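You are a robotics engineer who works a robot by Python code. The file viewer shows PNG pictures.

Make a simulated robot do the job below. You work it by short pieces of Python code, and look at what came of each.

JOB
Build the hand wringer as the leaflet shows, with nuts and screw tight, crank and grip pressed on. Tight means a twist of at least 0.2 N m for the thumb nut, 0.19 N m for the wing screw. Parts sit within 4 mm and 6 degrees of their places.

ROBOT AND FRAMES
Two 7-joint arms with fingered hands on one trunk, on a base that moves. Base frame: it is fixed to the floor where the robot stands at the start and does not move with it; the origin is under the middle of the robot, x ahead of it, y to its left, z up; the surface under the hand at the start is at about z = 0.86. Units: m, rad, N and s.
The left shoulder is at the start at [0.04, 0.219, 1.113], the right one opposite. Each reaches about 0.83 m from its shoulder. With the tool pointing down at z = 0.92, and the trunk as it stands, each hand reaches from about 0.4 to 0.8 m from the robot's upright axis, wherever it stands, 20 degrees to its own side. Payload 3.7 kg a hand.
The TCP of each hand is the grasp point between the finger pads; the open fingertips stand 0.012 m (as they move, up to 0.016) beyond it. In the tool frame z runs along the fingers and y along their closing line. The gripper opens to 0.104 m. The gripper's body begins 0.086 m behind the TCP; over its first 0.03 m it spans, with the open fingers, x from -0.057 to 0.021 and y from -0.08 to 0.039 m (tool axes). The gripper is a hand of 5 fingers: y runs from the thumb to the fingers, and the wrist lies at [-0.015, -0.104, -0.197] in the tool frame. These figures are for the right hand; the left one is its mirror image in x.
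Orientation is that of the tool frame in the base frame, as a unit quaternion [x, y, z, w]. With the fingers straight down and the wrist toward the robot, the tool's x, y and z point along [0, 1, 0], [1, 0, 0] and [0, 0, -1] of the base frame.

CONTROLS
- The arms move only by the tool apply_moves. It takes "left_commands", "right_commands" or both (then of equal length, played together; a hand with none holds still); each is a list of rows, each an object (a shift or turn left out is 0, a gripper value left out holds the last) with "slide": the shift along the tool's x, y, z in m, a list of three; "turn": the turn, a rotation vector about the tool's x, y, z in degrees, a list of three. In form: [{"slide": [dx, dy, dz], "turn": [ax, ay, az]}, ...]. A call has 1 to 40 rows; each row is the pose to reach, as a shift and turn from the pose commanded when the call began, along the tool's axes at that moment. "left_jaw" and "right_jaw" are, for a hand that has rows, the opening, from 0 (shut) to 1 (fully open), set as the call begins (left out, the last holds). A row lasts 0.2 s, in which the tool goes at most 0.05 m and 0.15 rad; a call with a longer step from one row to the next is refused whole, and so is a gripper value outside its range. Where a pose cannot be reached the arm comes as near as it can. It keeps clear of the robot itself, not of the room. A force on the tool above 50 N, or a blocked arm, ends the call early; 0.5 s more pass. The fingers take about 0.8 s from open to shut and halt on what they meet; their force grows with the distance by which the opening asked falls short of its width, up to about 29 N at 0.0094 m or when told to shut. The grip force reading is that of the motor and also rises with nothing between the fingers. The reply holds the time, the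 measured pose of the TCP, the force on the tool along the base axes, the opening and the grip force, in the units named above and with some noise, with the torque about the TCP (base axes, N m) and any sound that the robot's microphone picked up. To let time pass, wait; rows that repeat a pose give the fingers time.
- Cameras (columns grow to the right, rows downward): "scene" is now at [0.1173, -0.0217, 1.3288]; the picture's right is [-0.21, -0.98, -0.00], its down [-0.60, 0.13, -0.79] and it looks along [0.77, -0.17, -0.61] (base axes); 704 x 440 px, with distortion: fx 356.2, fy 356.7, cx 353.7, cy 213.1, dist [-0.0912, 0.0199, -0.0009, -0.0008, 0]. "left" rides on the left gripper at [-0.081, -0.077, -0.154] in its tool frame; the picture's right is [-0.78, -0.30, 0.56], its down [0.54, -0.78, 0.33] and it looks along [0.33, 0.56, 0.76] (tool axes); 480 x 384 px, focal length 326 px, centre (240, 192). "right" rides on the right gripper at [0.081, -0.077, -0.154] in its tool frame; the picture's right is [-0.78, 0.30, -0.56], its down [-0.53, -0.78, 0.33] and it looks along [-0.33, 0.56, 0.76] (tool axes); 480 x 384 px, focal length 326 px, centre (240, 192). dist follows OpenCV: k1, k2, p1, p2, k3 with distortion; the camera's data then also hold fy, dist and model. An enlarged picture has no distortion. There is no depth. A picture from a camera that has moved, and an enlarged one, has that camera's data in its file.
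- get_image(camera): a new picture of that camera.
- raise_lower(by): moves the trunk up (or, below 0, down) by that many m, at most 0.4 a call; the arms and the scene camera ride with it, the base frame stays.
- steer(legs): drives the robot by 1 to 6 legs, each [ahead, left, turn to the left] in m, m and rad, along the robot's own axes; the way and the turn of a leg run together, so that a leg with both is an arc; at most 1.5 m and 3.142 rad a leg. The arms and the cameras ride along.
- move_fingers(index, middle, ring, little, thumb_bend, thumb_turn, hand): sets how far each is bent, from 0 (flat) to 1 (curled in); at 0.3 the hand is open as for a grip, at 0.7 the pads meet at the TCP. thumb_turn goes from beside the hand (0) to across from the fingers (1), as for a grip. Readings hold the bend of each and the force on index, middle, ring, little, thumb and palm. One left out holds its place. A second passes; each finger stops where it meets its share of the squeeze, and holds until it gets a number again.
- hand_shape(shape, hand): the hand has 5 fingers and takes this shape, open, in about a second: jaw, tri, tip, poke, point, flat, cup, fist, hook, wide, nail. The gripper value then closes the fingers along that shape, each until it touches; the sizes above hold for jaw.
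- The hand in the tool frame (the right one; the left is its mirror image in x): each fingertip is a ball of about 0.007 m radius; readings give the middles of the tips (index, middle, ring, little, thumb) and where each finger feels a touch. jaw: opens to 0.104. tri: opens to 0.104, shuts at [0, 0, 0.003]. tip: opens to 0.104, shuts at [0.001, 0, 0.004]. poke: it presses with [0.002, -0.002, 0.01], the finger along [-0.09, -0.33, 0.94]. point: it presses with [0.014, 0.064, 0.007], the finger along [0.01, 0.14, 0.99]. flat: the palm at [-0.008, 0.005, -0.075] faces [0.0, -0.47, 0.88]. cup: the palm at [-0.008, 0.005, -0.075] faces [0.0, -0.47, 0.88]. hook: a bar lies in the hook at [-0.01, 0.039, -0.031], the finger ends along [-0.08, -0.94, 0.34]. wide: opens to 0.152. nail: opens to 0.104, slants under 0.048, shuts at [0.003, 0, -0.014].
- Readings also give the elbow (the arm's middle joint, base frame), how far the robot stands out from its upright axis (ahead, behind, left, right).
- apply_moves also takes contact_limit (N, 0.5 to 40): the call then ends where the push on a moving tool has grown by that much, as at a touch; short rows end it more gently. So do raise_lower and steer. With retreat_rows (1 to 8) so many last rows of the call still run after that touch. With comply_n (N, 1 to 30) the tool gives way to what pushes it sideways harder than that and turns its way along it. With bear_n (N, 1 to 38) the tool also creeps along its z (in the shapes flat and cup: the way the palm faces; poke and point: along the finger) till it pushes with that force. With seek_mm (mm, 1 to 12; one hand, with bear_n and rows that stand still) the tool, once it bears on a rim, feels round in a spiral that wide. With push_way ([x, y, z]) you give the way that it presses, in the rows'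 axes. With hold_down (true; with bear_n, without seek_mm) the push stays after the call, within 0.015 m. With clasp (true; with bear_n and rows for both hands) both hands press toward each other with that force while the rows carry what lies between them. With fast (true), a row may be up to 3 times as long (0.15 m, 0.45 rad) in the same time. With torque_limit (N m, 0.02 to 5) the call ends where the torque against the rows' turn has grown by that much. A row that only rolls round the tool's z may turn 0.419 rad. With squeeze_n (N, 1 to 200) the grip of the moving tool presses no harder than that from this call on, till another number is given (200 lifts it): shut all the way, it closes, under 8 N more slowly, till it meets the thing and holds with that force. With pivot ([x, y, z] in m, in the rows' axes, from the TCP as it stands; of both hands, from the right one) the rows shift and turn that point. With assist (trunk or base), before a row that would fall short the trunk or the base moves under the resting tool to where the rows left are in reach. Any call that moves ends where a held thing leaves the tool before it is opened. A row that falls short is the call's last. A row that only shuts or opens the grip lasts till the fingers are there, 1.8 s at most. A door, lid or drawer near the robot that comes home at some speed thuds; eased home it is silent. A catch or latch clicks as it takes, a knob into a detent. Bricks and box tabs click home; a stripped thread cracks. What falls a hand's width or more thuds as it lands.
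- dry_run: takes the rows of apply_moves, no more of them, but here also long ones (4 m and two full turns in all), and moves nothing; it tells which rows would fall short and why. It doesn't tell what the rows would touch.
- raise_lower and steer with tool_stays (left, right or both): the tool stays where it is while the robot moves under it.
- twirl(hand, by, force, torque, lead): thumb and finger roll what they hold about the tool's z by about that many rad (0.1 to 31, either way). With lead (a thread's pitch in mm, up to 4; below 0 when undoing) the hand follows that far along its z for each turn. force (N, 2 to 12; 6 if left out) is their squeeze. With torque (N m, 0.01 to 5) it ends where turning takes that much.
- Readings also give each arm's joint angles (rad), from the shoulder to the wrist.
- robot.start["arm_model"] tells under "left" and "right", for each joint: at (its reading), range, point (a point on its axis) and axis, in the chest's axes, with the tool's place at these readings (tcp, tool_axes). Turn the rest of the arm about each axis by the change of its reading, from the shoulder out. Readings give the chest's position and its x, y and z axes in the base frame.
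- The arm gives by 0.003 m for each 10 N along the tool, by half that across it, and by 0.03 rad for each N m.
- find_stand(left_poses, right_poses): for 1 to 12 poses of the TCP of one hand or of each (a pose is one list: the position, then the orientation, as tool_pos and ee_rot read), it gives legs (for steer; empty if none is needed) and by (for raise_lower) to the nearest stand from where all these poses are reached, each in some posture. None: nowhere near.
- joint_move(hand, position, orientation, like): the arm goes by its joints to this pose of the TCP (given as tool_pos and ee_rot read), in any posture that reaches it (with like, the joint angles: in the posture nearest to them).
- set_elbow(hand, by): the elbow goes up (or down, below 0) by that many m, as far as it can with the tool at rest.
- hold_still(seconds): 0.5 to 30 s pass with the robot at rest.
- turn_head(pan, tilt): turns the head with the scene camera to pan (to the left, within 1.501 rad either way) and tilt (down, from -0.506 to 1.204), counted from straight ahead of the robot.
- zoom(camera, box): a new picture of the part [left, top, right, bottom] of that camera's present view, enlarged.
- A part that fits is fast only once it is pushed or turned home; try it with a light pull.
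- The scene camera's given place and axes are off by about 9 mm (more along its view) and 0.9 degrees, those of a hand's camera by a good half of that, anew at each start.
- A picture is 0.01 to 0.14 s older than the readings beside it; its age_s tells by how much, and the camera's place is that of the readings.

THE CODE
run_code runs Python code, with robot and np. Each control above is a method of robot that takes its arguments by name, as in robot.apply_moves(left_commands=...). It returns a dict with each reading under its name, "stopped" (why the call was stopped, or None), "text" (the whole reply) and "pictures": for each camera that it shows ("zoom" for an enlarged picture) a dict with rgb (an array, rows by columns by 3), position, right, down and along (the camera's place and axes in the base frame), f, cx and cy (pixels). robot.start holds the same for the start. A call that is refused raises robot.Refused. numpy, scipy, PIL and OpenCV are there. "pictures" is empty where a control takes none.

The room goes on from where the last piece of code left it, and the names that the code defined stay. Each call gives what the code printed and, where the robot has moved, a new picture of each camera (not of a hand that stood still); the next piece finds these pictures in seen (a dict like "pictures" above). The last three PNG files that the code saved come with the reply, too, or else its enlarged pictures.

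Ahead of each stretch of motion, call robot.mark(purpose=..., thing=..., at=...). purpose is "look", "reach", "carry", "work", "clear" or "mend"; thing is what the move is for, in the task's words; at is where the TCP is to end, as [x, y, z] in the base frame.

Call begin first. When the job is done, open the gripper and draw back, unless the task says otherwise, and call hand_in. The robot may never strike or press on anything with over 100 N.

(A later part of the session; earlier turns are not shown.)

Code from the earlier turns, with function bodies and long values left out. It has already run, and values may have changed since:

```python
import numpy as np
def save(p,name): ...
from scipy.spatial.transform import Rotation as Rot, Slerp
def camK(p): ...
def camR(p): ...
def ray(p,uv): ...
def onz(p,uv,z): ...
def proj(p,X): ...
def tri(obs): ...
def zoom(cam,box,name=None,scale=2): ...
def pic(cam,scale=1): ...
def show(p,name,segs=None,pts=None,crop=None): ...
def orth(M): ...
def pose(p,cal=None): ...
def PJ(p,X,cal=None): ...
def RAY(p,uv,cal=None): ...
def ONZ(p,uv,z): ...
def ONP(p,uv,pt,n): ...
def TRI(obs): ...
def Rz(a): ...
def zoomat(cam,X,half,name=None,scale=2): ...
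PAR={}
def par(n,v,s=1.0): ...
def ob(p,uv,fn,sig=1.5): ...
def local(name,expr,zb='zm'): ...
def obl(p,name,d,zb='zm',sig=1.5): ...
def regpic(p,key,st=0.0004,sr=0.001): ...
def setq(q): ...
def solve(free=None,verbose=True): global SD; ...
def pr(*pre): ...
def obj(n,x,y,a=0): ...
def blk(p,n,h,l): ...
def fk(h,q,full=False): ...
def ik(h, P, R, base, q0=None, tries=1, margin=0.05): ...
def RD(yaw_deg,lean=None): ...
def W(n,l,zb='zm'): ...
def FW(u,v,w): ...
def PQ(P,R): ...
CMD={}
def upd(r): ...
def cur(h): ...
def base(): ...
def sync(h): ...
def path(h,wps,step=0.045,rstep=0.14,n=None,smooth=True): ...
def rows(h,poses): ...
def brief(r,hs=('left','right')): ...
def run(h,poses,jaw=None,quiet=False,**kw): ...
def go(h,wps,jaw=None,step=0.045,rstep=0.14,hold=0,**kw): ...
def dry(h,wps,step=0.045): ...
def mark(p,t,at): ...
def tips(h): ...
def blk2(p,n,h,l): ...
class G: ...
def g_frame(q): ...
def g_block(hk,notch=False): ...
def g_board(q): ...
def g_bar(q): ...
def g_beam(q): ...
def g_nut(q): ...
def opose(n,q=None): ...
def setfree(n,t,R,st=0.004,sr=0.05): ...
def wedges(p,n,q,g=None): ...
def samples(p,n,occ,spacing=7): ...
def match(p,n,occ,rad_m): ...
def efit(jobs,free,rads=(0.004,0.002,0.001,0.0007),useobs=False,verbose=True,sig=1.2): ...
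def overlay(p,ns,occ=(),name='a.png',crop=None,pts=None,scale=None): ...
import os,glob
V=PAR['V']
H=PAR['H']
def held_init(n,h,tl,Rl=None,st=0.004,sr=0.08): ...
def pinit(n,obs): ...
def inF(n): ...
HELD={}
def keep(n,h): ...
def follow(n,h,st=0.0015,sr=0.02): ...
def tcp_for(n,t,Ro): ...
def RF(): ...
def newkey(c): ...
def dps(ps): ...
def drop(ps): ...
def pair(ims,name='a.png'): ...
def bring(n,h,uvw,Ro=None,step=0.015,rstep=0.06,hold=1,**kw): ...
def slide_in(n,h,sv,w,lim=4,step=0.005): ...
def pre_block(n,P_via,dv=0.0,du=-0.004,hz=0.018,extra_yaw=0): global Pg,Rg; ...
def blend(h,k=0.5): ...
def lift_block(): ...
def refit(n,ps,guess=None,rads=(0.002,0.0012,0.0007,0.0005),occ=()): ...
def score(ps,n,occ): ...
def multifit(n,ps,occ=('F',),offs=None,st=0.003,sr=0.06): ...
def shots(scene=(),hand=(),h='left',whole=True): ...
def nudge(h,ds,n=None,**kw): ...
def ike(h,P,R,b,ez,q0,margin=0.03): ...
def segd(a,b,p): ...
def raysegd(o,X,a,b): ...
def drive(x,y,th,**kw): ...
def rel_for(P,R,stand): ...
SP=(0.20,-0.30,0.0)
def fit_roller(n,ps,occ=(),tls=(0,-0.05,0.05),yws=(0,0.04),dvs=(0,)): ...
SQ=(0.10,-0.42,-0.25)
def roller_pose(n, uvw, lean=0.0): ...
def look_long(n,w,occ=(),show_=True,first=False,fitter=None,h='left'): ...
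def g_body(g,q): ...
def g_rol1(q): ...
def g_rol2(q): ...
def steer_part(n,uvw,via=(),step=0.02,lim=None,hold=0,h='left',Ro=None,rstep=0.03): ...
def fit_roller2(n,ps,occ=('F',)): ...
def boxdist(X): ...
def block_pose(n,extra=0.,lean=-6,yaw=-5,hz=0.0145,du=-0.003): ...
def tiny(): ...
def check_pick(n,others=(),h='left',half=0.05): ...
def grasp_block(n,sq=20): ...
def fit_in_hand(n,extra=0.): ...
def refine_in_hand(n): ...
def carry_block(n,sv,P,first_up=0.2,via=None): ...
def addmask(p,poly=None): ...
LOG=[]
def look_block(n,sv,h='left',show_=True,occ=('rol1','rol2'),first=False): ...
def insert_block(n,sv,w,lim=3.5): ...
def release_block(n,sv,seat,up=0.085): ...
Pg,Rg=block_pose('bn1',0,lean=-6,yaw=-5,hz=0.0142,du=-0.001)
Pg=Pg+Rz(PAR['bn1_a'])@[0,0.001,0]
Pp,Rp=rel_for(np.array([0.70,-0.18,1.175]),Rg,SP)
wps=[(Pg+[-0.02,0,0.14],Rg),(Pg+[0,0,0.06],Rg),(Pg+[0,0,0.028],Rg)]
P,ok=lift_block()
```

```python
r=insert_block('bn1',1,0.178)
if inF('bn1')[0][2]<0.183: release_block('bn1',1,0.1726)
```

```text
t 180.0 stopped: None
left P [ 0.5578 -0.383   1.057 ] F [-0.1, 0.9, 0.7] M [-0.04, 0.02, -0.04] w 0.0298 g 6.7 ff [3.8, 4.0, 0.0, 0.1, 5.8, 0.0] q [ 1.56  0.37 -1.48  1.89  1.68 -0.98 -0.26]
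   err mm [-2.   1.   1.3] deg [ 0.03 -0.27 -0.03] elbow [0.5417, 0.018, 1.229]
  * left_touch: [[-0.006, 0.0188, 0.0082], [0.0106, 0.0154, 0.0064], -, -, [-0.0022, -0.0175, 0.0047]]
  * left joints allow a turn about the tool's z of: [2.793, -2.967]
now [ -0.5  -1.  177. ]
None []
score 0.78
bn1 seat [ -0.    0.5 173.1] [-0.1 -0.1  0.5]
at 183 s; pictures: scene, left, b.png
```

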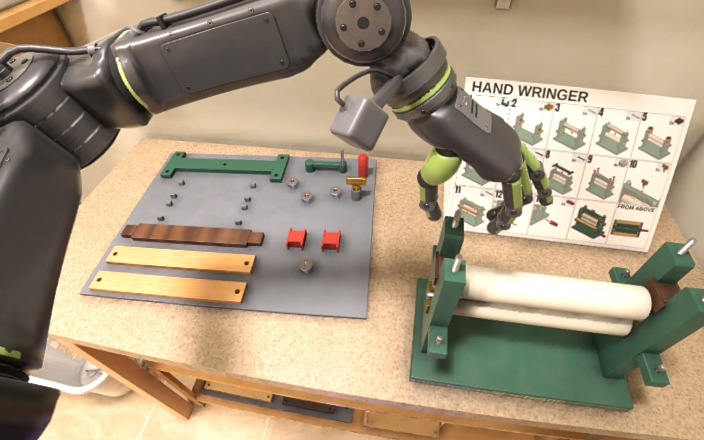

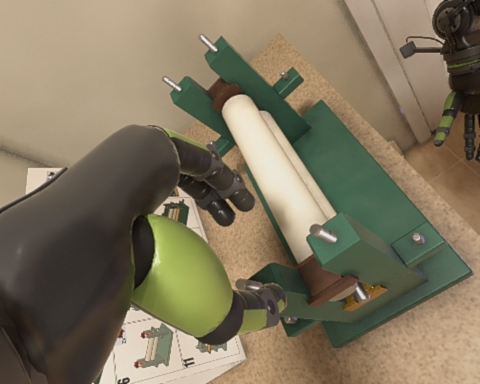

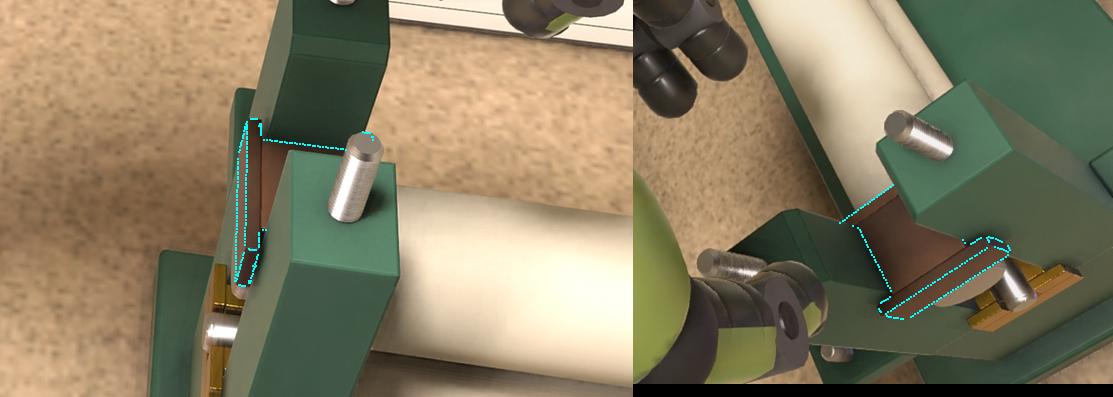

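```python
Pg,Rg=block_pose('rd1',0,lean=-6,yaw=-4,hz=0.0152,du=-0.001)
mark('reach','red rubber block',Pg); blend('left')
r=go('left',[([0.60,-0.27,1.155],Rg),(Pg+[-0.025,-0.01,0.15],Rg),(Pg+[0,0,0.06],Rg),(Pg+[0,0,0.03],Rg)],step=0.04,hold=1)
check_pick('rd1',['rd2'])
```

```text
t 186.1 stopped: None
left P [ 0.7215 -0.118   0.9098] F [0.7, 0.5, -0.8] M [0.02, -0.02, -0.02] w 0.0483 g 0.1 ff [0.1, 0.1, 0.0, 0.1, 0.0, 0.0] q [ 1.2   0.77 -1.36  1.32  1.97 -1.1  -1.32]
   err mm [-1.1  1.7 -3.5] deg [-0.15  0.07 -0.48] elbow [0.4605, 0.1253, 1.1395]
  * left joints allow a turn about the tool's z of: [1.92, -3.84]
[[-10.0, -27.2, 38.5], [6.5, -27.0, 39.8], [19.7, -79.2, 61.3], [38.2, -65.9, 79.3], [-1.5, 36.2, 36.6]]
at 186 s; pictures: scene, left, a.png
```

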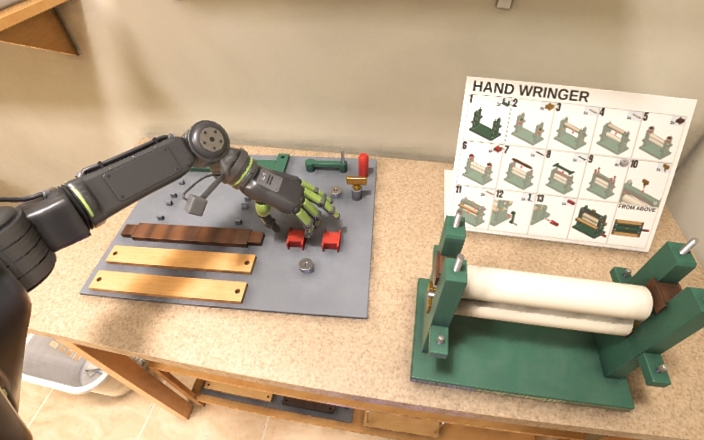

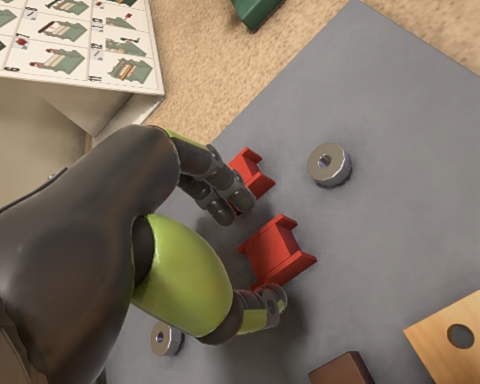

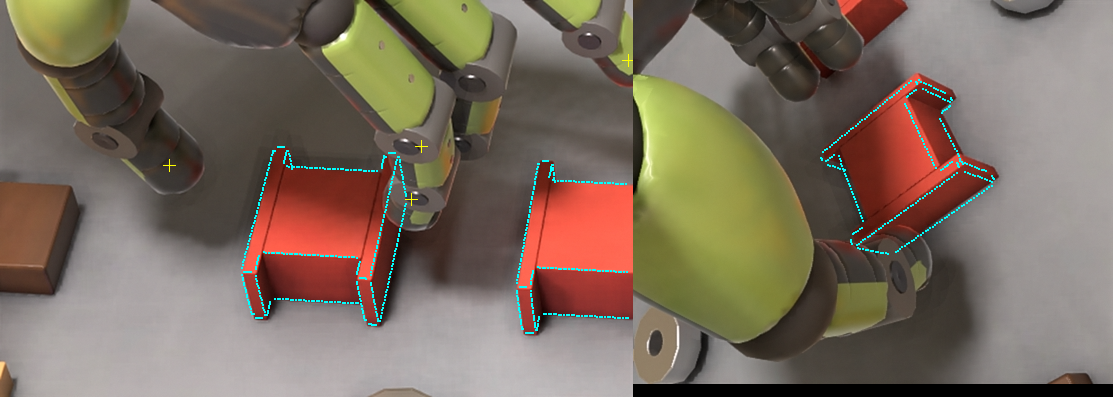

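```python
d=np.mean(LOG,0); print(d)
for i in range(6): PAR['left%d'%i]+=d[i]
setq(PAR); LOG.clear()
Pg=Pg+[0,-0.001,0.0005]
r=grasp_block('rd1',22); fit_in_hand('rd1')
mark('carry','red rubber block',FW(0,V,0.205))
P,ok=lift_block(); refine_in_hand('rd1')
if ok:
    r=carry_block('rd1',1,P,first_up=0.1,via=[([0.65,-0.22,1.14],None)])
    ps=look_block('rd1',1,first=True,occ=('rol1','rol2','bn1'))
```

```text
[-0.0002  0.0007  0.0003 -0.0008 -0.0006 -0.0001]
[[-7.5, -30.8, 13.5], [9.1, -30.5, 14.8], [22.7, -82.5, 36.2], [41.1, -69.1, 54.3], [0.4, 32.7, 11.6]] [0.0, 0.0, 0.0, 0.0, 0.0, 0.1]
t 188.4 stopped: None
left P [ 0.7226 -0.1228  0.8859] F [0.0, 1.7, 3.3] M [0.01, 0.02, -0.04] w 0.0289 g 12.0 ff [5.2, 6.2, 0.0, 0.0, 12.0, 0.0] q [ 1.15  0.74 -1.36  1.29  1.96 -1.07 -1.35]
   err mm [ 0.  -2.1  2.1] deg [-0.17  0.08 -0.02] elbow [0.4608, 0.1192, 1.1315]
  * left_mean force: [-0.02, 0.65, 1.57]
  * left_touch: [[-0.0085, 0.0225, 0.0075], [0.0117, 0.021, 0.0061], -, -, [-0.0036, -0.0115, 0.005]]
  * right_mean force: [0.13, 0.13, 0.03]
[[-0.0073, 0.0276, 0.0063], [0.0116, 0.0252, 0.0062], [0.0299, 0.0838, -0.012], [0.0491, 0.0701, -0.0289], [-0.0042, -0.0156, 0.0045]]
[5.5, 6.2, 0.1, 0.0, 11.8, 0.1] [-0.7, -0.5, -0.5] None
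score 0.53
[-0.0008  0.0037  0.0185] [-0.1479 -1.7668  5.2402]
t 193.7 stopped: None
left P [ 0.5614 -0.3786  1.1259] F [0.6, -0.6, -0.3] M [-0.01, -0.01, 0.03] w 0.0289 g 12.0 ff [5.5, 6.1, 0.1, 0.1, 11.6, 0.0] q [ 1.66  0.37 -1.37  1.82  1.87 -1.09 -0.35]
   err mm [ 0.2 -2.   1.1] deg [0.32 0.21 0.26] elbow [0.5375, 0.0179, 1.2565]
  * left_touch: [[-0.0084, 0.0227, 0.0071], [0.0121, 0.0213, 0.0061], -, -, [-0.0037, -0.0106, 0.0047]]
  * left joints allow a turn about the tool's z of: [2.618, -3.316]
s101/F 197:88% s101/F 219:92% l102/F 161:81% l102/F 168:82% l102/F 146:87% 
score 0.87
rd1 u,v,w mm [ 1.13 -1.89 12.37] deg [0.64 0.09 0.99] dp [-0.0008  0.      0.0008  0.0021 -0.0012  0.001 ]
at 194 s; pictures: scene, left, a.png
```

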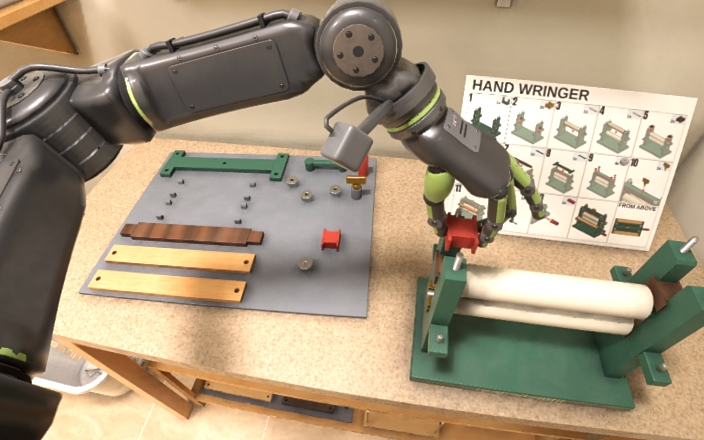

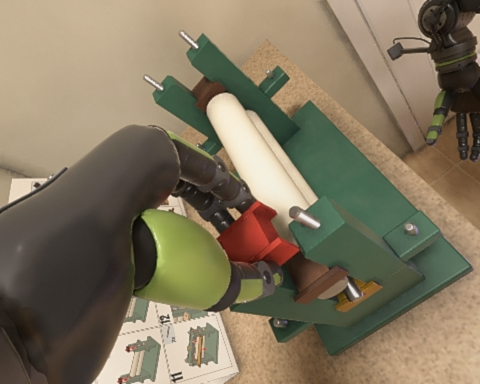

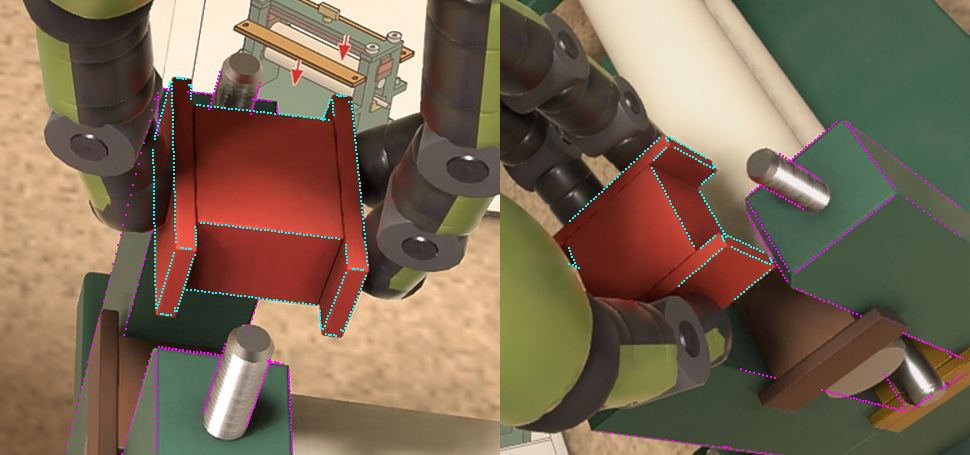

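```python
r=insert_block('rd1',1,0.1905)
if inF('rd1')[0][2]<0.196: release_block('rd1',1,0.1900)
```

```text
t 197.4 stopped: None
left P [ 0.5609 -0.3769  1.0721] F [-0.5, -1.0, 0.1] M [-0.01, 0.03, -0.01] w 0.0289 g 11.9 ff [5.3, 6.4, 0.0, 0.0, 12.0, 0.0] q [ 1.55  0.39 -1.44  1.86  1.78 -1.01 -0.4 ]
   err mm [ 0.6 -2.5 -0.6] deg [0.3  0.17 0.2 ] elbow [0.5357, 0.0239, 1.2274]
  * left_touch: [[-0.0076, 0.0231, 0.0066], [0.0114, 0.0201, 0.0057], -, -, [-0.0031, -0.0113, 0.0045]]
  * left joints allow a turn about the tool's z of: [2.793, -3.142]
now [  0.5  -0.5 188.7]
None []
score 0.92
rd1 seat [  0.3   0.  190.3] [ 0.3 -0.2 -1.7]
at 200 s; pictures: scene, left, b.png
```

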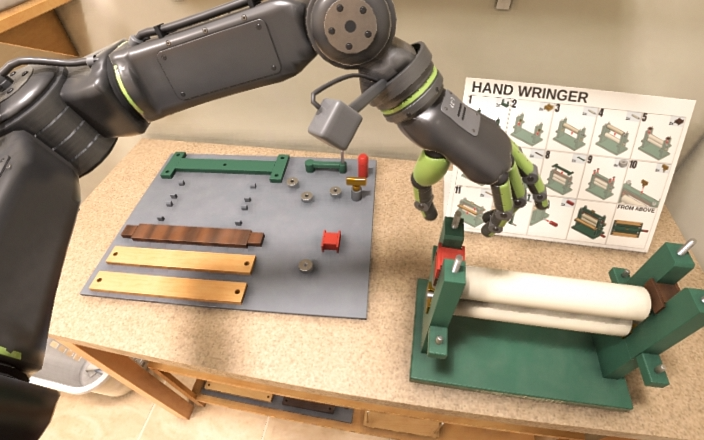

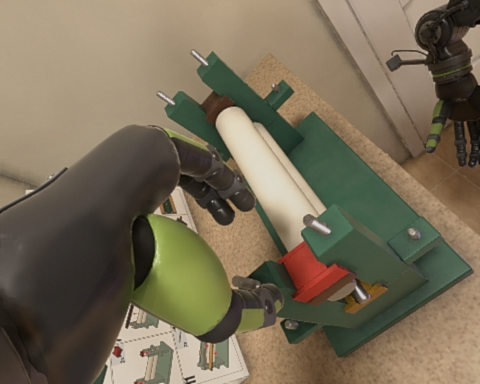

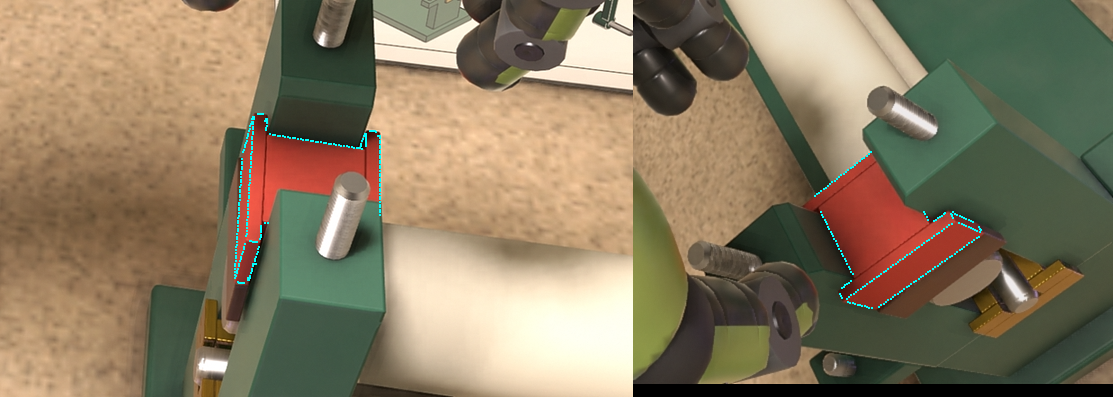

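```python
Pg,Rg=block_pose('rd2',0,lean=-6,yaw=-5,hz=0.0150,du=-0.001)
mark('reach','red rubber block',Pg); blend('left')
r=go('left',[([0.61,-0.275,1.155],Rg),(Pg+[-0.02,0.0,0.15],Rg),(Pg+[0,0,0.06],Rg),(Pg+[0,0,0.03],Rg)],step=0.04,hold=1)
check_pick('rd2')
```

```text
t 203.1 stopped: None
left P [ 0.7234 -0.1905  0.9182] F [-0.6, 0.1, 0.3] M [-0.01, -0.02, -0.01] w 0.0478 g 0.0 ff [0.1, 0.1, 0.1, 0.0, 0.0, 0.0] q [ 1.24  0.64 -1.41  1.36  1.89 -1.02 -1.15]
   err mm [-0.6 -0.9  5.1] deg [ 0.31 -0.06  0.32] elbow [0.4857, 0.0936, 1.1427]
  * left joints allow a turn about the tool's z of: [2.094, -3.665]
[[-10.1, -29.3, 47.0], [6.5, -31.4, 48.6], [19.7, -82.0, 69.1], [38.2, -68.9, 87.2], [1.3, 31.5, 45.6]]
at 203 s; pictures: scene, left, a.png
```

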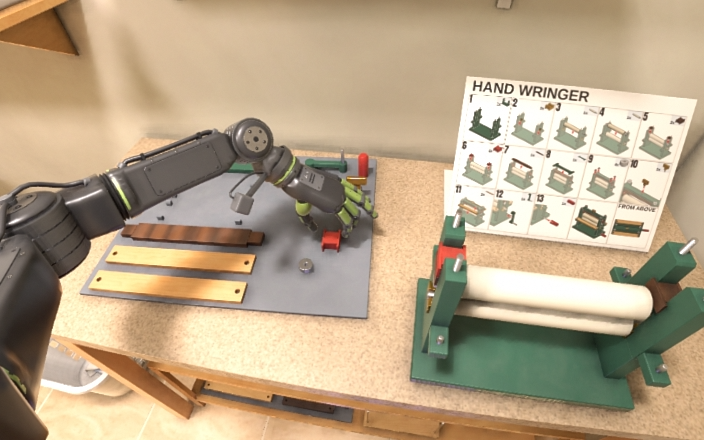

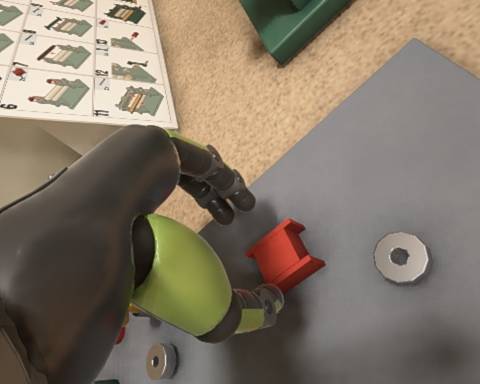

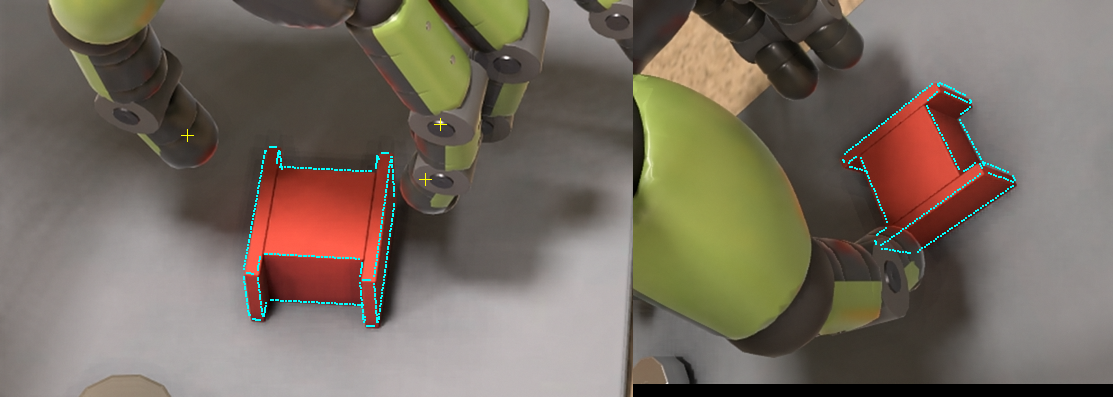

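```python
def settle_to(P,R,k=0.4,tol=0.0018,step=0.01,via=0.015,**kw):
    blend('left',k)
    r=go('left',[(P+[0,0,via],R),(P,R)],step=step,hold=1,quiet=True,**kw)
    e=cur('left')[0]-P; print('err',np.round(e*1000,1),r['left_finger forces'],r['left_contact_force'])
    if e[2]>tol and max(r['left_finger forces'])<1:
        CMD['left']=(P+[0,0,e[2]],R); r=go('left',[(P,R)],n=None,quiet=True) if False else run('left',[(P+[0,0,e[2]/2],R),(P,R)],quiet=True); print('err',np.round((cur('left')[0]-P)*1000,1))
    return r
def grasp_block(n,sq=22):
    settle_to(Pg,Rg,squeeze_n=sq)
    r=upd(robot.move_fingers(hand='left',index=0.72,middle=0.72,thumb_bend=0.72)); brief(r,('left',)); print(r['left_fingertips'])
    return r
r=grasp_block('rd2'); fit_in_hand('rd2')
mark('carry','red rubber block',FW(0,-V,0.205))
P,ok=lift_block(); refine_in_hand('rd2')
if ok:
    r=go('left',[(P+[-0.01,0,0.12],None),([0.68,-0.19,1.18],None)],step=0.04,quiet=True)
    r=drive(*SQ)
    Ps,Rs=tcp_for('rd2',FW(0,-V,H+0.012),RF())
    ps_=path('left',[(Ps+[0.01,0.07,0.055],Rs),(Ps+[0,0.005,0.034],Rs)],step=0.035); c_=CMD['left']; CMD['left']=ps_[-1]; ps_+=path('left',[(Ps+[0,0,0.02],Rs),(Ps,Rs)],step=0.009); CMD['left']=c_
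    r=run('left',ps_+[ps_[-1]])
    ps=look_block('rd2',-1,first=True,occ=('rol1','rol2','bn2'))
```

```text
err [-0.3 -1.2  0.1] [0.0, 0.0, 0.1, 0.1, 0.0, 0.0] [-0.7, 0.0, 0.1]
t 205.5 stopped: None
left P [ 0.7228 -0.1912  0.884 ] F [1.5, -0.2, 2.3] M [0.0, 0.01, 0.01] w 0.0292 g 13.1 ff [6.8, 6.4, 0.0, 0.0, 13.1, 0.0] q [ 1.17  0.62 -1.4   1.31  1.88 -0.99 -1.22]
   err mm [-1.2 -1.6  0.9] deg [-0.26 -0.16  0.18] elbow [0.4862, 0.0904, 1.1238]
  * left_mean force: [0.12, 0.36, 0.76]
  * left_touch: [[-0.0078, 0.0249, 0.0059], [0.0121, 0.0219, 0.0056], -, -, [-0.0016, -0.0099, 0.0049]]
  * right_mean force: [-0.06, 0.04, 0.17]
[[-0.0079, 0.0292, 0.0059], [0.0126, 0.0269, 0.0073], [0.0299, 0.0838, -0.012], [0.0491, 0.0701, -0.0289], [-0.0017, -0.0149, 0.0044]]
[7.0, 6.2, 0.0, 0.0, 13.2, 0.0] [0.7, -0.7, -0.5] None
score 0.56
[-0.0007  0.0051  0.0178] [0.0438 0.7606 3.8842]
stand [0.1001, -0.4254, -0.243] None L [ 0.5949 -0.4363  1.1778] out [0.537, 0.295, 0.486, 0.431]
t 213.9 stopped: None
left P [ 0.5407 -0.6536  1.1252] F [-0.6, -0.1, 0.0] M [-0.05, -0.01, -0.02] w 0.0292 g 13.9 ff [7.0, 6.2, 0.0, 0.0, 13.1, 0.0] q [ 1.69  0.2  -1.44  1.42  1.78 -1.03 -0.36]
   err mm [0.9 0.5 1.3] deg [-0.24 -0.16  0.22] elbow [0.5072, -0.2536, 1.264]
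  * left_touch: [[-0.0079, 0.0243, 0.0057], [0.0125, 0.0216, 0.0064], -, -, [-0.0015, -0.0092, 0.005]]
  * left joints allow a turn about the tool's z of: [1.222, -2.618]
s109/F 171:81% s109/F 206:86% l110/F 131:83% l110/F 71:83% l110/F 158:70% 
score 0.78
rd2 u,v,w mm [ 1.29  0.53 13.45] deg [-0.03 -0.47  0.65] dp [ 0.0001 -0.0001  0.0001  0.0011  0.0004 -0.0007]
at 214 s; pictures: scene, right, left, a.png
```

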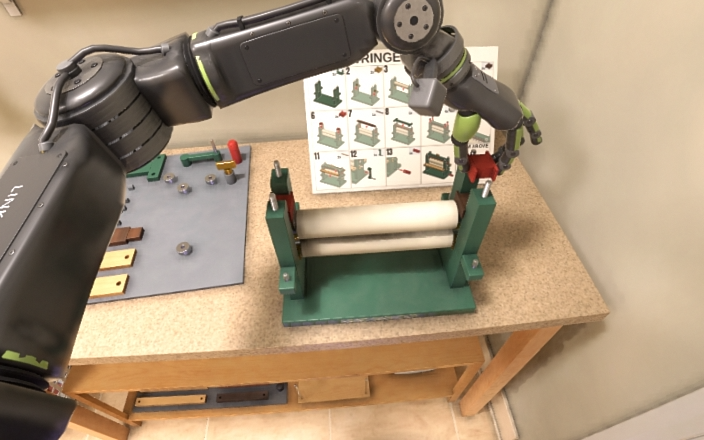

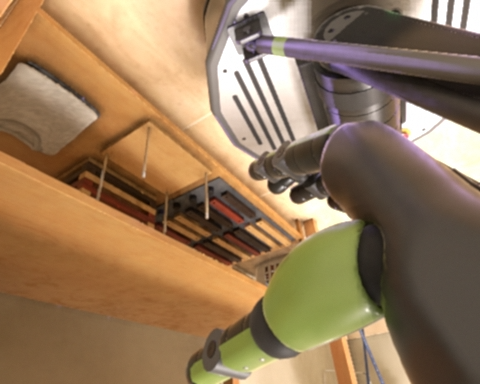

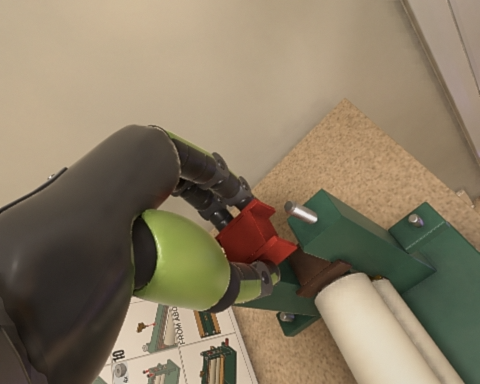

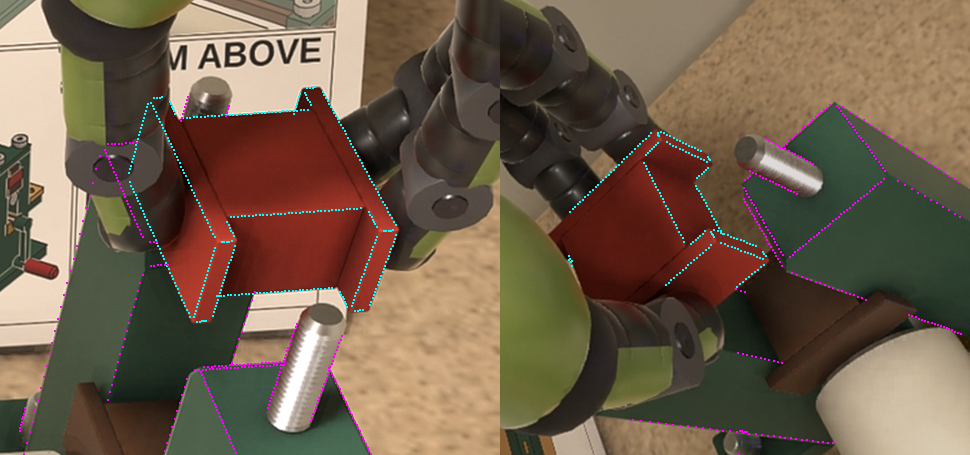

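```python
r=insert_block('rd2',-1,0.1905)
if inF('rd2')[0][2]<0.196: release_block('rd2',-1,0.1900)
```

```text
t 216.5 stopped: stopped in row 10 (left hand): the force on the tool changed by as much as was asked; the commanded pose now lies on the row's line, as far along as the tool got
left P [ 0.5385 -0.6532  1.1054] F [1.1, -1.1, -1.6] M [0.0, -0.05, -0.01] w 0.0292 g 12.9 ff [7.2, 6.7, 0.2, 0.0, 12.7, 0.0] q [ 1.65  0.21 -1.44  1.43  1.76 -1.02 -0.37]
   err mm [-0.2  1.4 34.6] deg [-0.12 -0.21  0.28] elbow [0.5114, -0.2476, 1.252]
  * left_touch: [[-0.0076, 0.0253, 0.0052], [0.0112, 0.0224, 0.0073], -, -, [-0.0018, -0.0095, 0.0049]]
  * left joints allow a turn about the tool's z of: [1.222, -2.793]
  * stopped in row 10 (left hand): the force on the tool changed by as much as was asked; the commanded pose now lies on the row's line, as far along as the tool got
now [ -1.1   0.8 223.7]
at 216 s; pictures: scene, left
```

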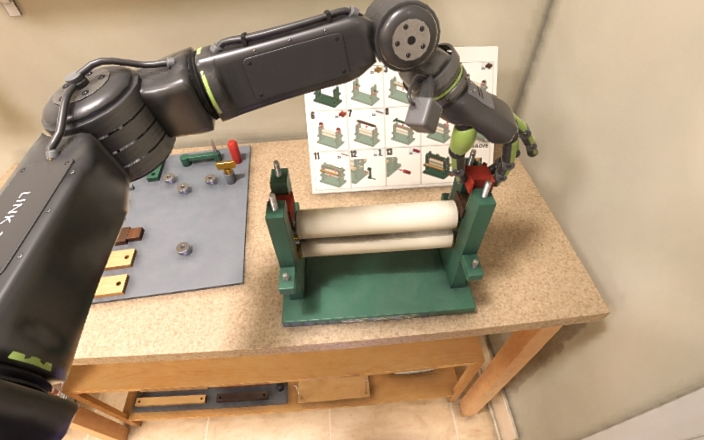

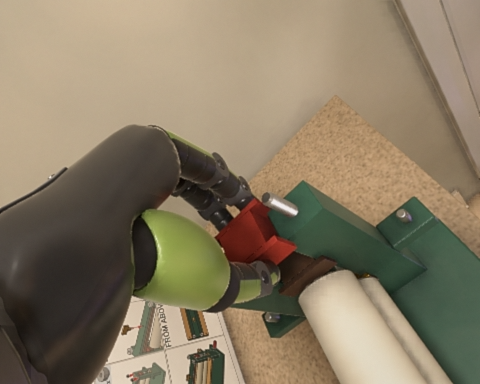

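```python
ps=look_block('rd2',-1,occ=('rol1','rol2','bn2'))
```

```text
s111/F 195:77% s111/F 202:87% l112/F 137:85% l112/F 74:82% l112/F 164:77% 
score 0.79
rd2 u,v,w mm [-0.93  0.93 -4.95] deg [ 0.14 -0.43  0.31] dp [-0.0003  0.0003  0.0003  0.0001  0.0001 -0.0005]
at 216 s; pictures: a.png
```

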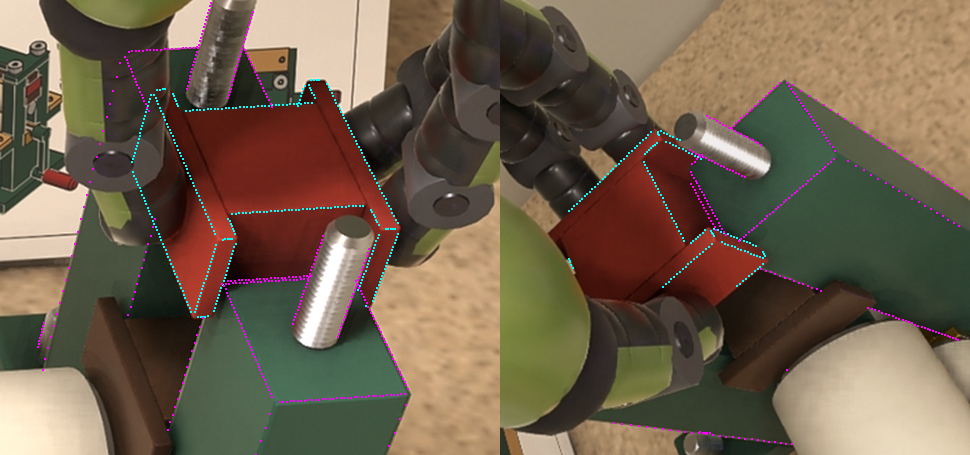

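```python
r=insert_block('rd2',-1,0.1905,lim=5)
if inF('rd2')[0][2]<0.196: release_block('rd2',-1,0.1900)
```

```text
t 218.6 stopped: None
left P [ 0.5412 -0.6556  1.0732] F [-1.1, -1.0, 0.2] M [-0.01, -0.02, -0.01] w 0.0292 g 13.1 ff [7.0, 6.0, 0.1, 0.1, 13.2, 0.0] q [ 1.59  0.2  -1.46  1.42  1.72 -0.99 -0.4 ]
   err mm [ 1.7 -1.4  2.5] deg [ 0.2   0.22 -0.17] elbow [0.5099, -0.2522, 1.2339]
  * left_touch: [[-0.0079, 0.0252, 0.0061], [0.0123, 0.022, 0.0062], -, -, [-0.0022, -0.0099, 0.0044]]
  * left joints allow a turn about the tool's z of: [1.222, -2.793]
now [  1.7  -1.3 192.9]
None []
score 0.82
rd2 seat [ -0.2   0.5 190.4] [ 0.1 -0.3  0.2]
at 221 s; pictures: scene, left, b.png
```

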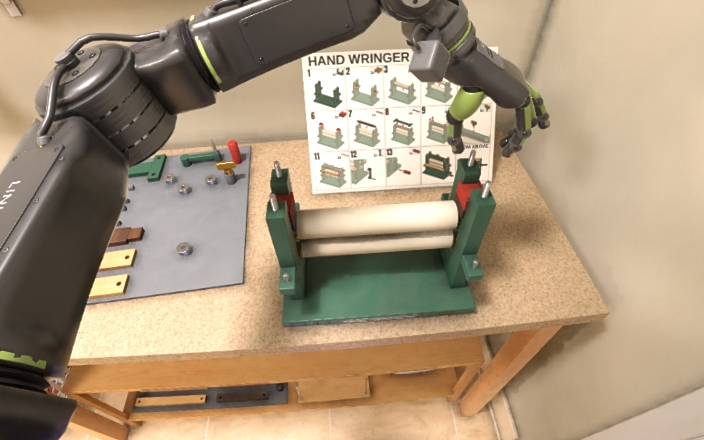

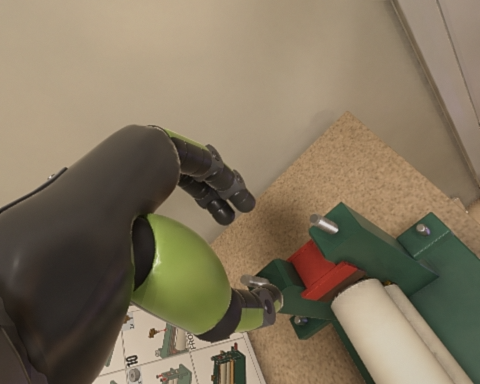

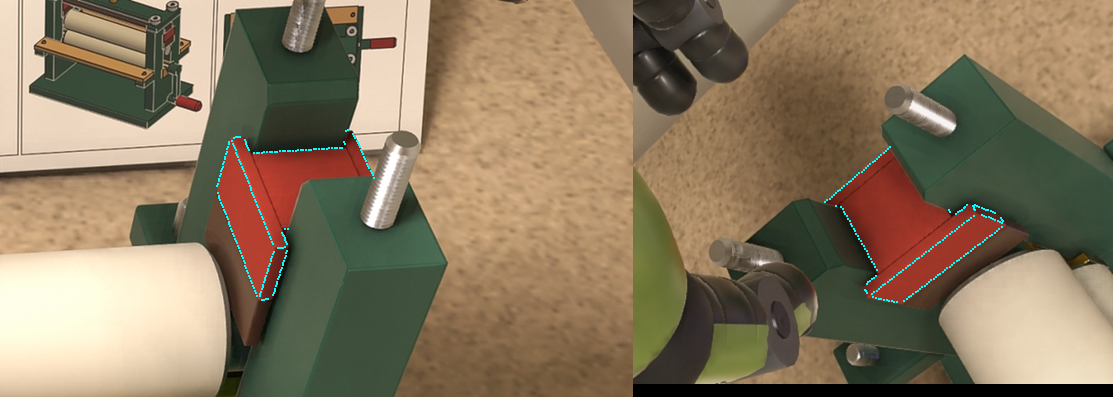

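```python
A=Rz(PAR['bar_a']); Rg=A@RD(0); Pg=W('bar',[0.0005,0,0.012])
mark('reach','pressure bar',Pg)
r=upd(robot.hand_shape(shape='tri',hand='left')); blend('left')
wps=[([0.56,-0.55,1.18],RD(-80)),([0.60,-0.30,1.175],RD(-45)),(Pg+[-0.02,-0.08,0.17],RD(-8)),(Pg+[0,0,0.065],Rg),(Pg+[0,0,0.03],Rg)]
dry('left',wps)
r=go('left',wps,step=0.045,jaw=0.48,hold=1); print(r['left_fingertips'])
ps=shots([],[[0,0,480,384]]); overlay(ps[0],['bar','bd2'],scale=1.5,pts=tips('left')); drop(ps)
print(np.round((tips('left')-W('bar',[0,0,0]))@A*1000,1).tolist())
```

```text
every row is in reach
left fingertips at the last pose, as now bent (base frame): [[0.776, 0.094, 0.906], [0.776, 0.111, 0.905], [0.71, 0.126, 0.962], [0.708, 0.136, 0.967], [0.659, 0.099, 0.907]]
t 227.7 stopped: None
left P [0.7146 0.1021 0.9117] F [-0.1, -0.7, -0.6] M [-0.02, -0.02, 0.01] w 0.0492 g 0.0 ff [0.0, 0.1, 0.1, 0.0, 0.1, 0.1] q [ 1.36  1.39 -1.75  1.06  1.83 -0.58 -0.16]
   err mm [-2.   1.1  1.6] deg [ 0.08  0.08 -0.25] elbow [0.3381, 0.0631, 1.2069]
  * left joints allow a turn about the tool's z of: [0.0, 0.0]
[[-0.0072, 0.0325, 0.0046], [0.0095, 0.0323, 0.0045], [0.0252, -0.0071, -0.0552], [0.0361, -0.008, -0.0618], [-0.0005, -0.0326, 0.0028]]
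[[31.0, -6.2, 38.9], [30.9, 10.6, 39.1], [-8.3, 26.3, 98.8], [-9.2, 37.2, 105.5], [-34.0, 0.8, 40.8]]
at 228 s; pictures: scene, left, a.png
```

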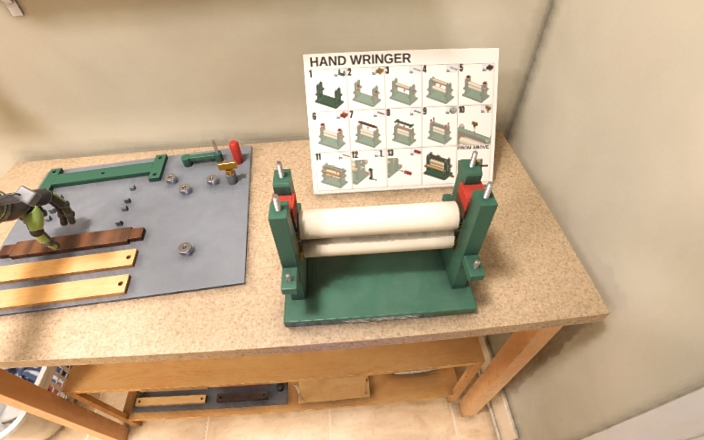

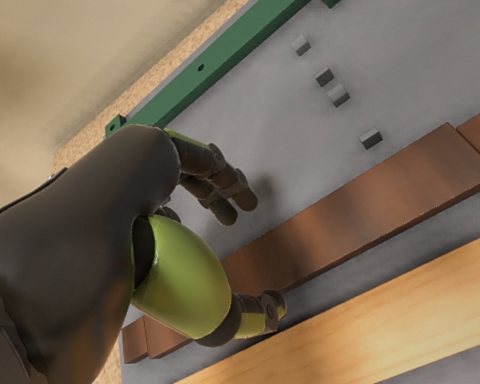

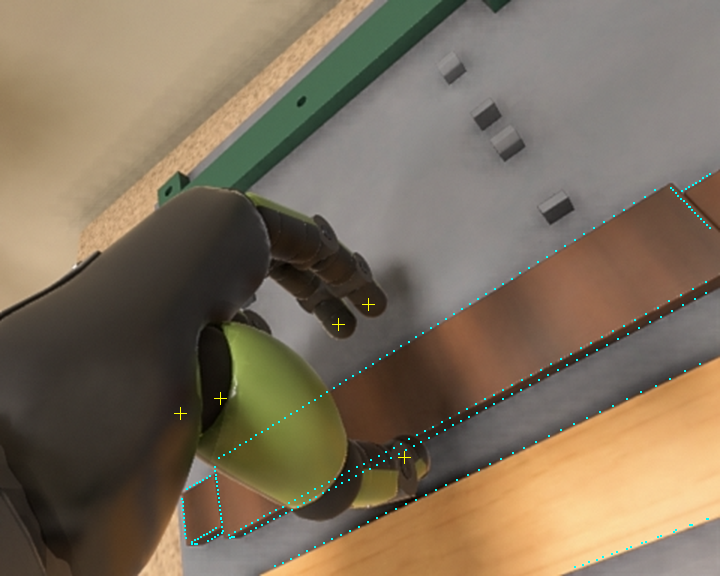

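```python
Rg=A@Rot.from_rotvec(np.radians([0,-1.5,0])).as_matrix()@RD(0); Pg=W('bar',[0.0015,-0.0005,0.0115])
blend('left',0.6)
r=go('left',[(Pg+[0,0,0.014],Rg)],step=0.01,jaw=0.45,quiet=True)
r=go('left',[(Pg-[0,0,0.003],Rg)],step=0.003,contact_limit=2)
print(np.round((tips('left')-W('bar',[0,0,0]))@A*1000,1).tolist())
r=run('left',[CMD['left']],jaw=0.0,squeeze_n=22); print(r['left_fingertips'])
setfree('bar',*opose('bar')); keep('bar','left'); print(HELD['bar'][0])
mark('carry','pressure bar',FW(0,0,0.22))
P=CMD['left'][0].copy()
r=go('left',[(P+[0,0,0.008],None),(P+[0,0,0.03],None)],step=0.01); print(r['left_fingertips'])
follow('bar','left'); ps=shots([],[[0,0,480,384]]); addmask(ps[0]); overlay(ps[0],['bar'],scale=1.5,pts=tips('left')); drop(ps)
```

```text
t 230.2 stopped: stopped in row 6 (left hand): the force on the tool changed by as much as was asked; the commanded pose now lies on the row's line, as far along as the tool got
left P [0.7198 0.099  0.8799] F [-0.4, 0.6, 1.2] M [0.0, 0.01, -0.02] w 0.0467 g 0.1 ff [0.0, 0.1, 0.0, 0.0, 1.0, 0.0] q [ 1.26  1.34 -1.74  1.01  1.93 -0.48 -0.23]
   err mm [ 2.2 -1.5  3.3] deg [-0.34  0.2  -0.1 ] elbow [0.3488, 0.0558, 1.1953]
  * left_touch: [-, -, -, -, [-0.0037, -0.0339, 0.0108]]
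  * left joints allow a turn about the tool's z of: [0.0, 0.0]
  * stopped in row 6 (left hand): the force on the tool changed by as much as was asked; the commanded pose now lies on the row's line, as far along as the tool got
[[34.7, -10.0, 7.9], [34.7, 5.6, 8.1], [-4.6, 23.5, 66.7], [-6.1, 35.8, 73.3], [-27.1, -1.9, 7.6]]
t 231.7 stopped: None
left P [0.7198 0.0996 0.8809] F [-0.1, -0.3, 0.0] M [0.04, 0.01, 0.03] w 0.0321 g 21.9 ff [9.8, 10.6, 0.1, 0.1, 21.0, 0.1] q [ 1.26  1.34 -1.74  1.01  1.93 -0.48 -0.22]
   err mm [0.  0.6 1. ] deg [-0.    0.    0.16] elbow [0.3466, 0.0571, 1.1962]
  * left_mean force: [0.02, -0.22, 0.65]
  * left_touch: [[-0.009, 0.0189, 0.0032], [0.0079, 0.0191, 0.0045], -, -, [-0.0014, -0.0205, 0.0023]]
  * right_mean force: [0.02, -0.27, -0.15]
  * left joints allow a turn about the tool's z of: [0.0, 0.0]
[[-0.0093, 0.0229, 0.0044], [0.0078, 0.0236, 0.0038], [0.025, -0.0072, -0.0608], [0.0362, -0.0077, -0.0667], [-0.0011, -0.0263, 0.002]]
[ 0.0015 -0.004   0.0127]
t 233.2 stopped: None
left P [0.7224 0.1004 0.9105] F [0.2, -0.1, -1.2] M [0.01, 0.01, -0.02] w 0.0320 g 21.7 ff [9.9, 10.7, 0.0, 0.0, 20.5, 0.0] q [ 1.33  1.38 -1.71  1.05  1.84 -0.55 -0.17]
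   err mm [2.6 1.4 0.6] deg [-0.   -0.16  0.16] elbow [0.3383, 0.062, 1.2054]
  * left_touch: [[-0.0079, 0.0182, 0.0038], [0.0082, 0.0188, 0.0031], -, -, [0.0003, -0.0217, 0.0029]]
  * left joints allow a turn about the tool's z of: [0.0, 0.0]
[[-0.0074, 0.0233, 0.0042], [0.0078, 0.0236, 0.0038], [0.0244, -0.0051, -0.0651], [0.0372, -0.0051, -0.0714], [0.0007, -0.0262, 0.0024]]
at 233 s; pictures: scene, left, a.png
```

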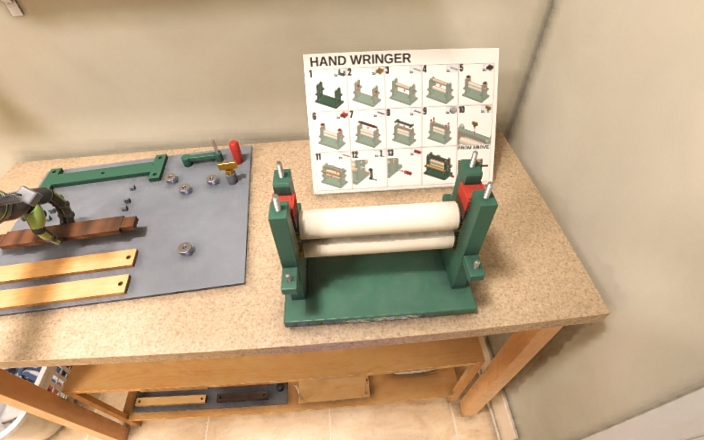

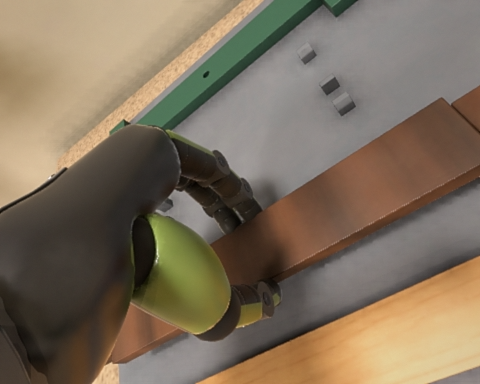

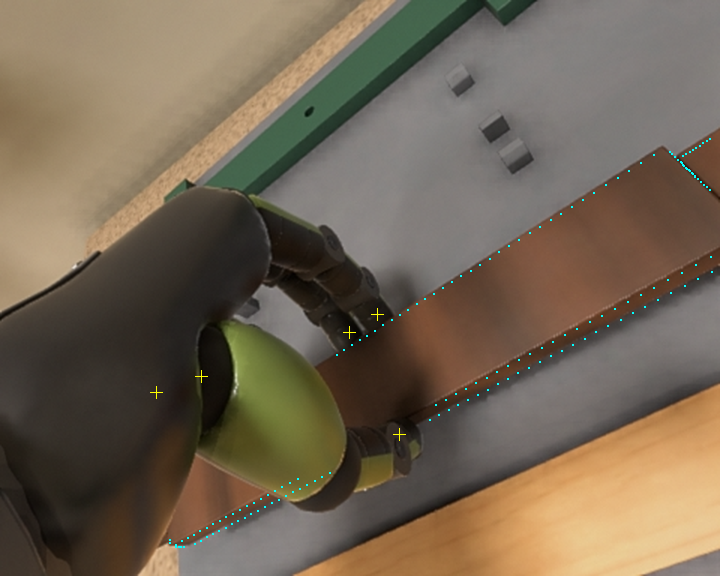

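```python
t,R=HELD['bar']; HELD['bar']=(t+[0,0.002,0],R)
Ps,Rs=tcp_for('bar',FW(0,0,H+0.012),RF())
ps_=path('left',[(P+[-0.02,-0.05,0.14],None),([0.62,-0.15,1.17],Rs),(Ps+[0.01,0.15,0.06],Rs),(Ps+[0,0.01,0.045],Rs),(Ps+[0,0,0.03],Rs)],step=0.04); c_=CMD['left']; CMD['left']=ps_[-1]; ps_+=path('left',[(Ps,Rs)],step=0.009); CMD['left']=c_
r=run('left',ps_+[ps_[-1]])
def fit_flat(n,ps,occ=('F',),first=True):
    addmask(ps[3]); t0,R0_=opose(n); best=None; hk=[k for k in PAR if k.startswith('dp_%s_'%ps[3]['key'])]
    starts=[((0,0,0),(0,0,0))]+([((0,0,0),(a,0,b)) for a,b in((0.025,0),(-0.025,0),(0,0.025),(0,-0.025))]+[((0,0.003,0),(0,0,0)),((0,-0.003,0),(0,0,0)),((0.003,0,0),(0,0,0)),((-0.003,0,0),(0,0,0))] if first else [])
    for dt,dr in starts:
        setfree(n,t0+RF()@dt,Rot.from_rotvec(dr).as_matrix()@R0_,0.003,0.05)
        for k in hk: PAR[k]=0.
        efit([(p,[n],list(occ)) for p in ps],[n+'_d*']+hk,rads=(0.003,0.002,0.001,0.0007,0.0005),verbose=False); s=score(ps,n,occ)
        if best is None or s>best[0]: best=(s,opose(n),[PAR[k] for k in hk])
    setfree(n,*best[1]); PAR.update(zip(hk,best[2])); setq(PAR); keep(n,'left'); print('score %.2f'%best[0],'in hand',HELD[n][0],'inF',inF(n),ps[3]['dp'])
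ps=look_long('bar',H+0.005,occ=['rol1','rol2','rd1','rd2'],fitter=fit_flat)
```

```text
t 239.3 stopped: None
left P [ 0.5531 -0.5242  1.1161] F [-0.4, -0.2, -0.6] M [-0.04, -0.03, 0.0] w 0.0313 g 22.0 ff [10.2, 10.0, 0.1, 0.0, 20.3, 0.1] q [ 1.8   0.33 -1.53  1.91  1.15 -1.71  1.7 ]
   err mm [ 1.1 -1.8 -3.1] deg [-0.02  0.07 -0.02] elbow [0.5031, -0.2113, 1.2989]
  * left_touch: [[-0.0083, 0.0186, 0.0036], [0.007, 0.02, 0.0035], -, -, [-0.0004, -0.0204, 0.0027]]
  * left joints allow a turn about the tool's z of: [4.014, -2.094]
score 0.87 in hand [ 0.0024 -0.0027  0.0109] inF (array([ 0.0005, -0.0008,  0.2408]), array([-1.1935, -0.2816,  0.8597])) [-0.      0.0002  0.     -0.     -0.0001  0.001 ]
end 1 [-1.59 -0.89  7.79]
end -1 [ 2.59 -0.8  13.63]
dp [-0.     -0.0002  0.     -0.0001 -0.0002  0.0004]
at 239 s; pictures: scene, left, a.png
```

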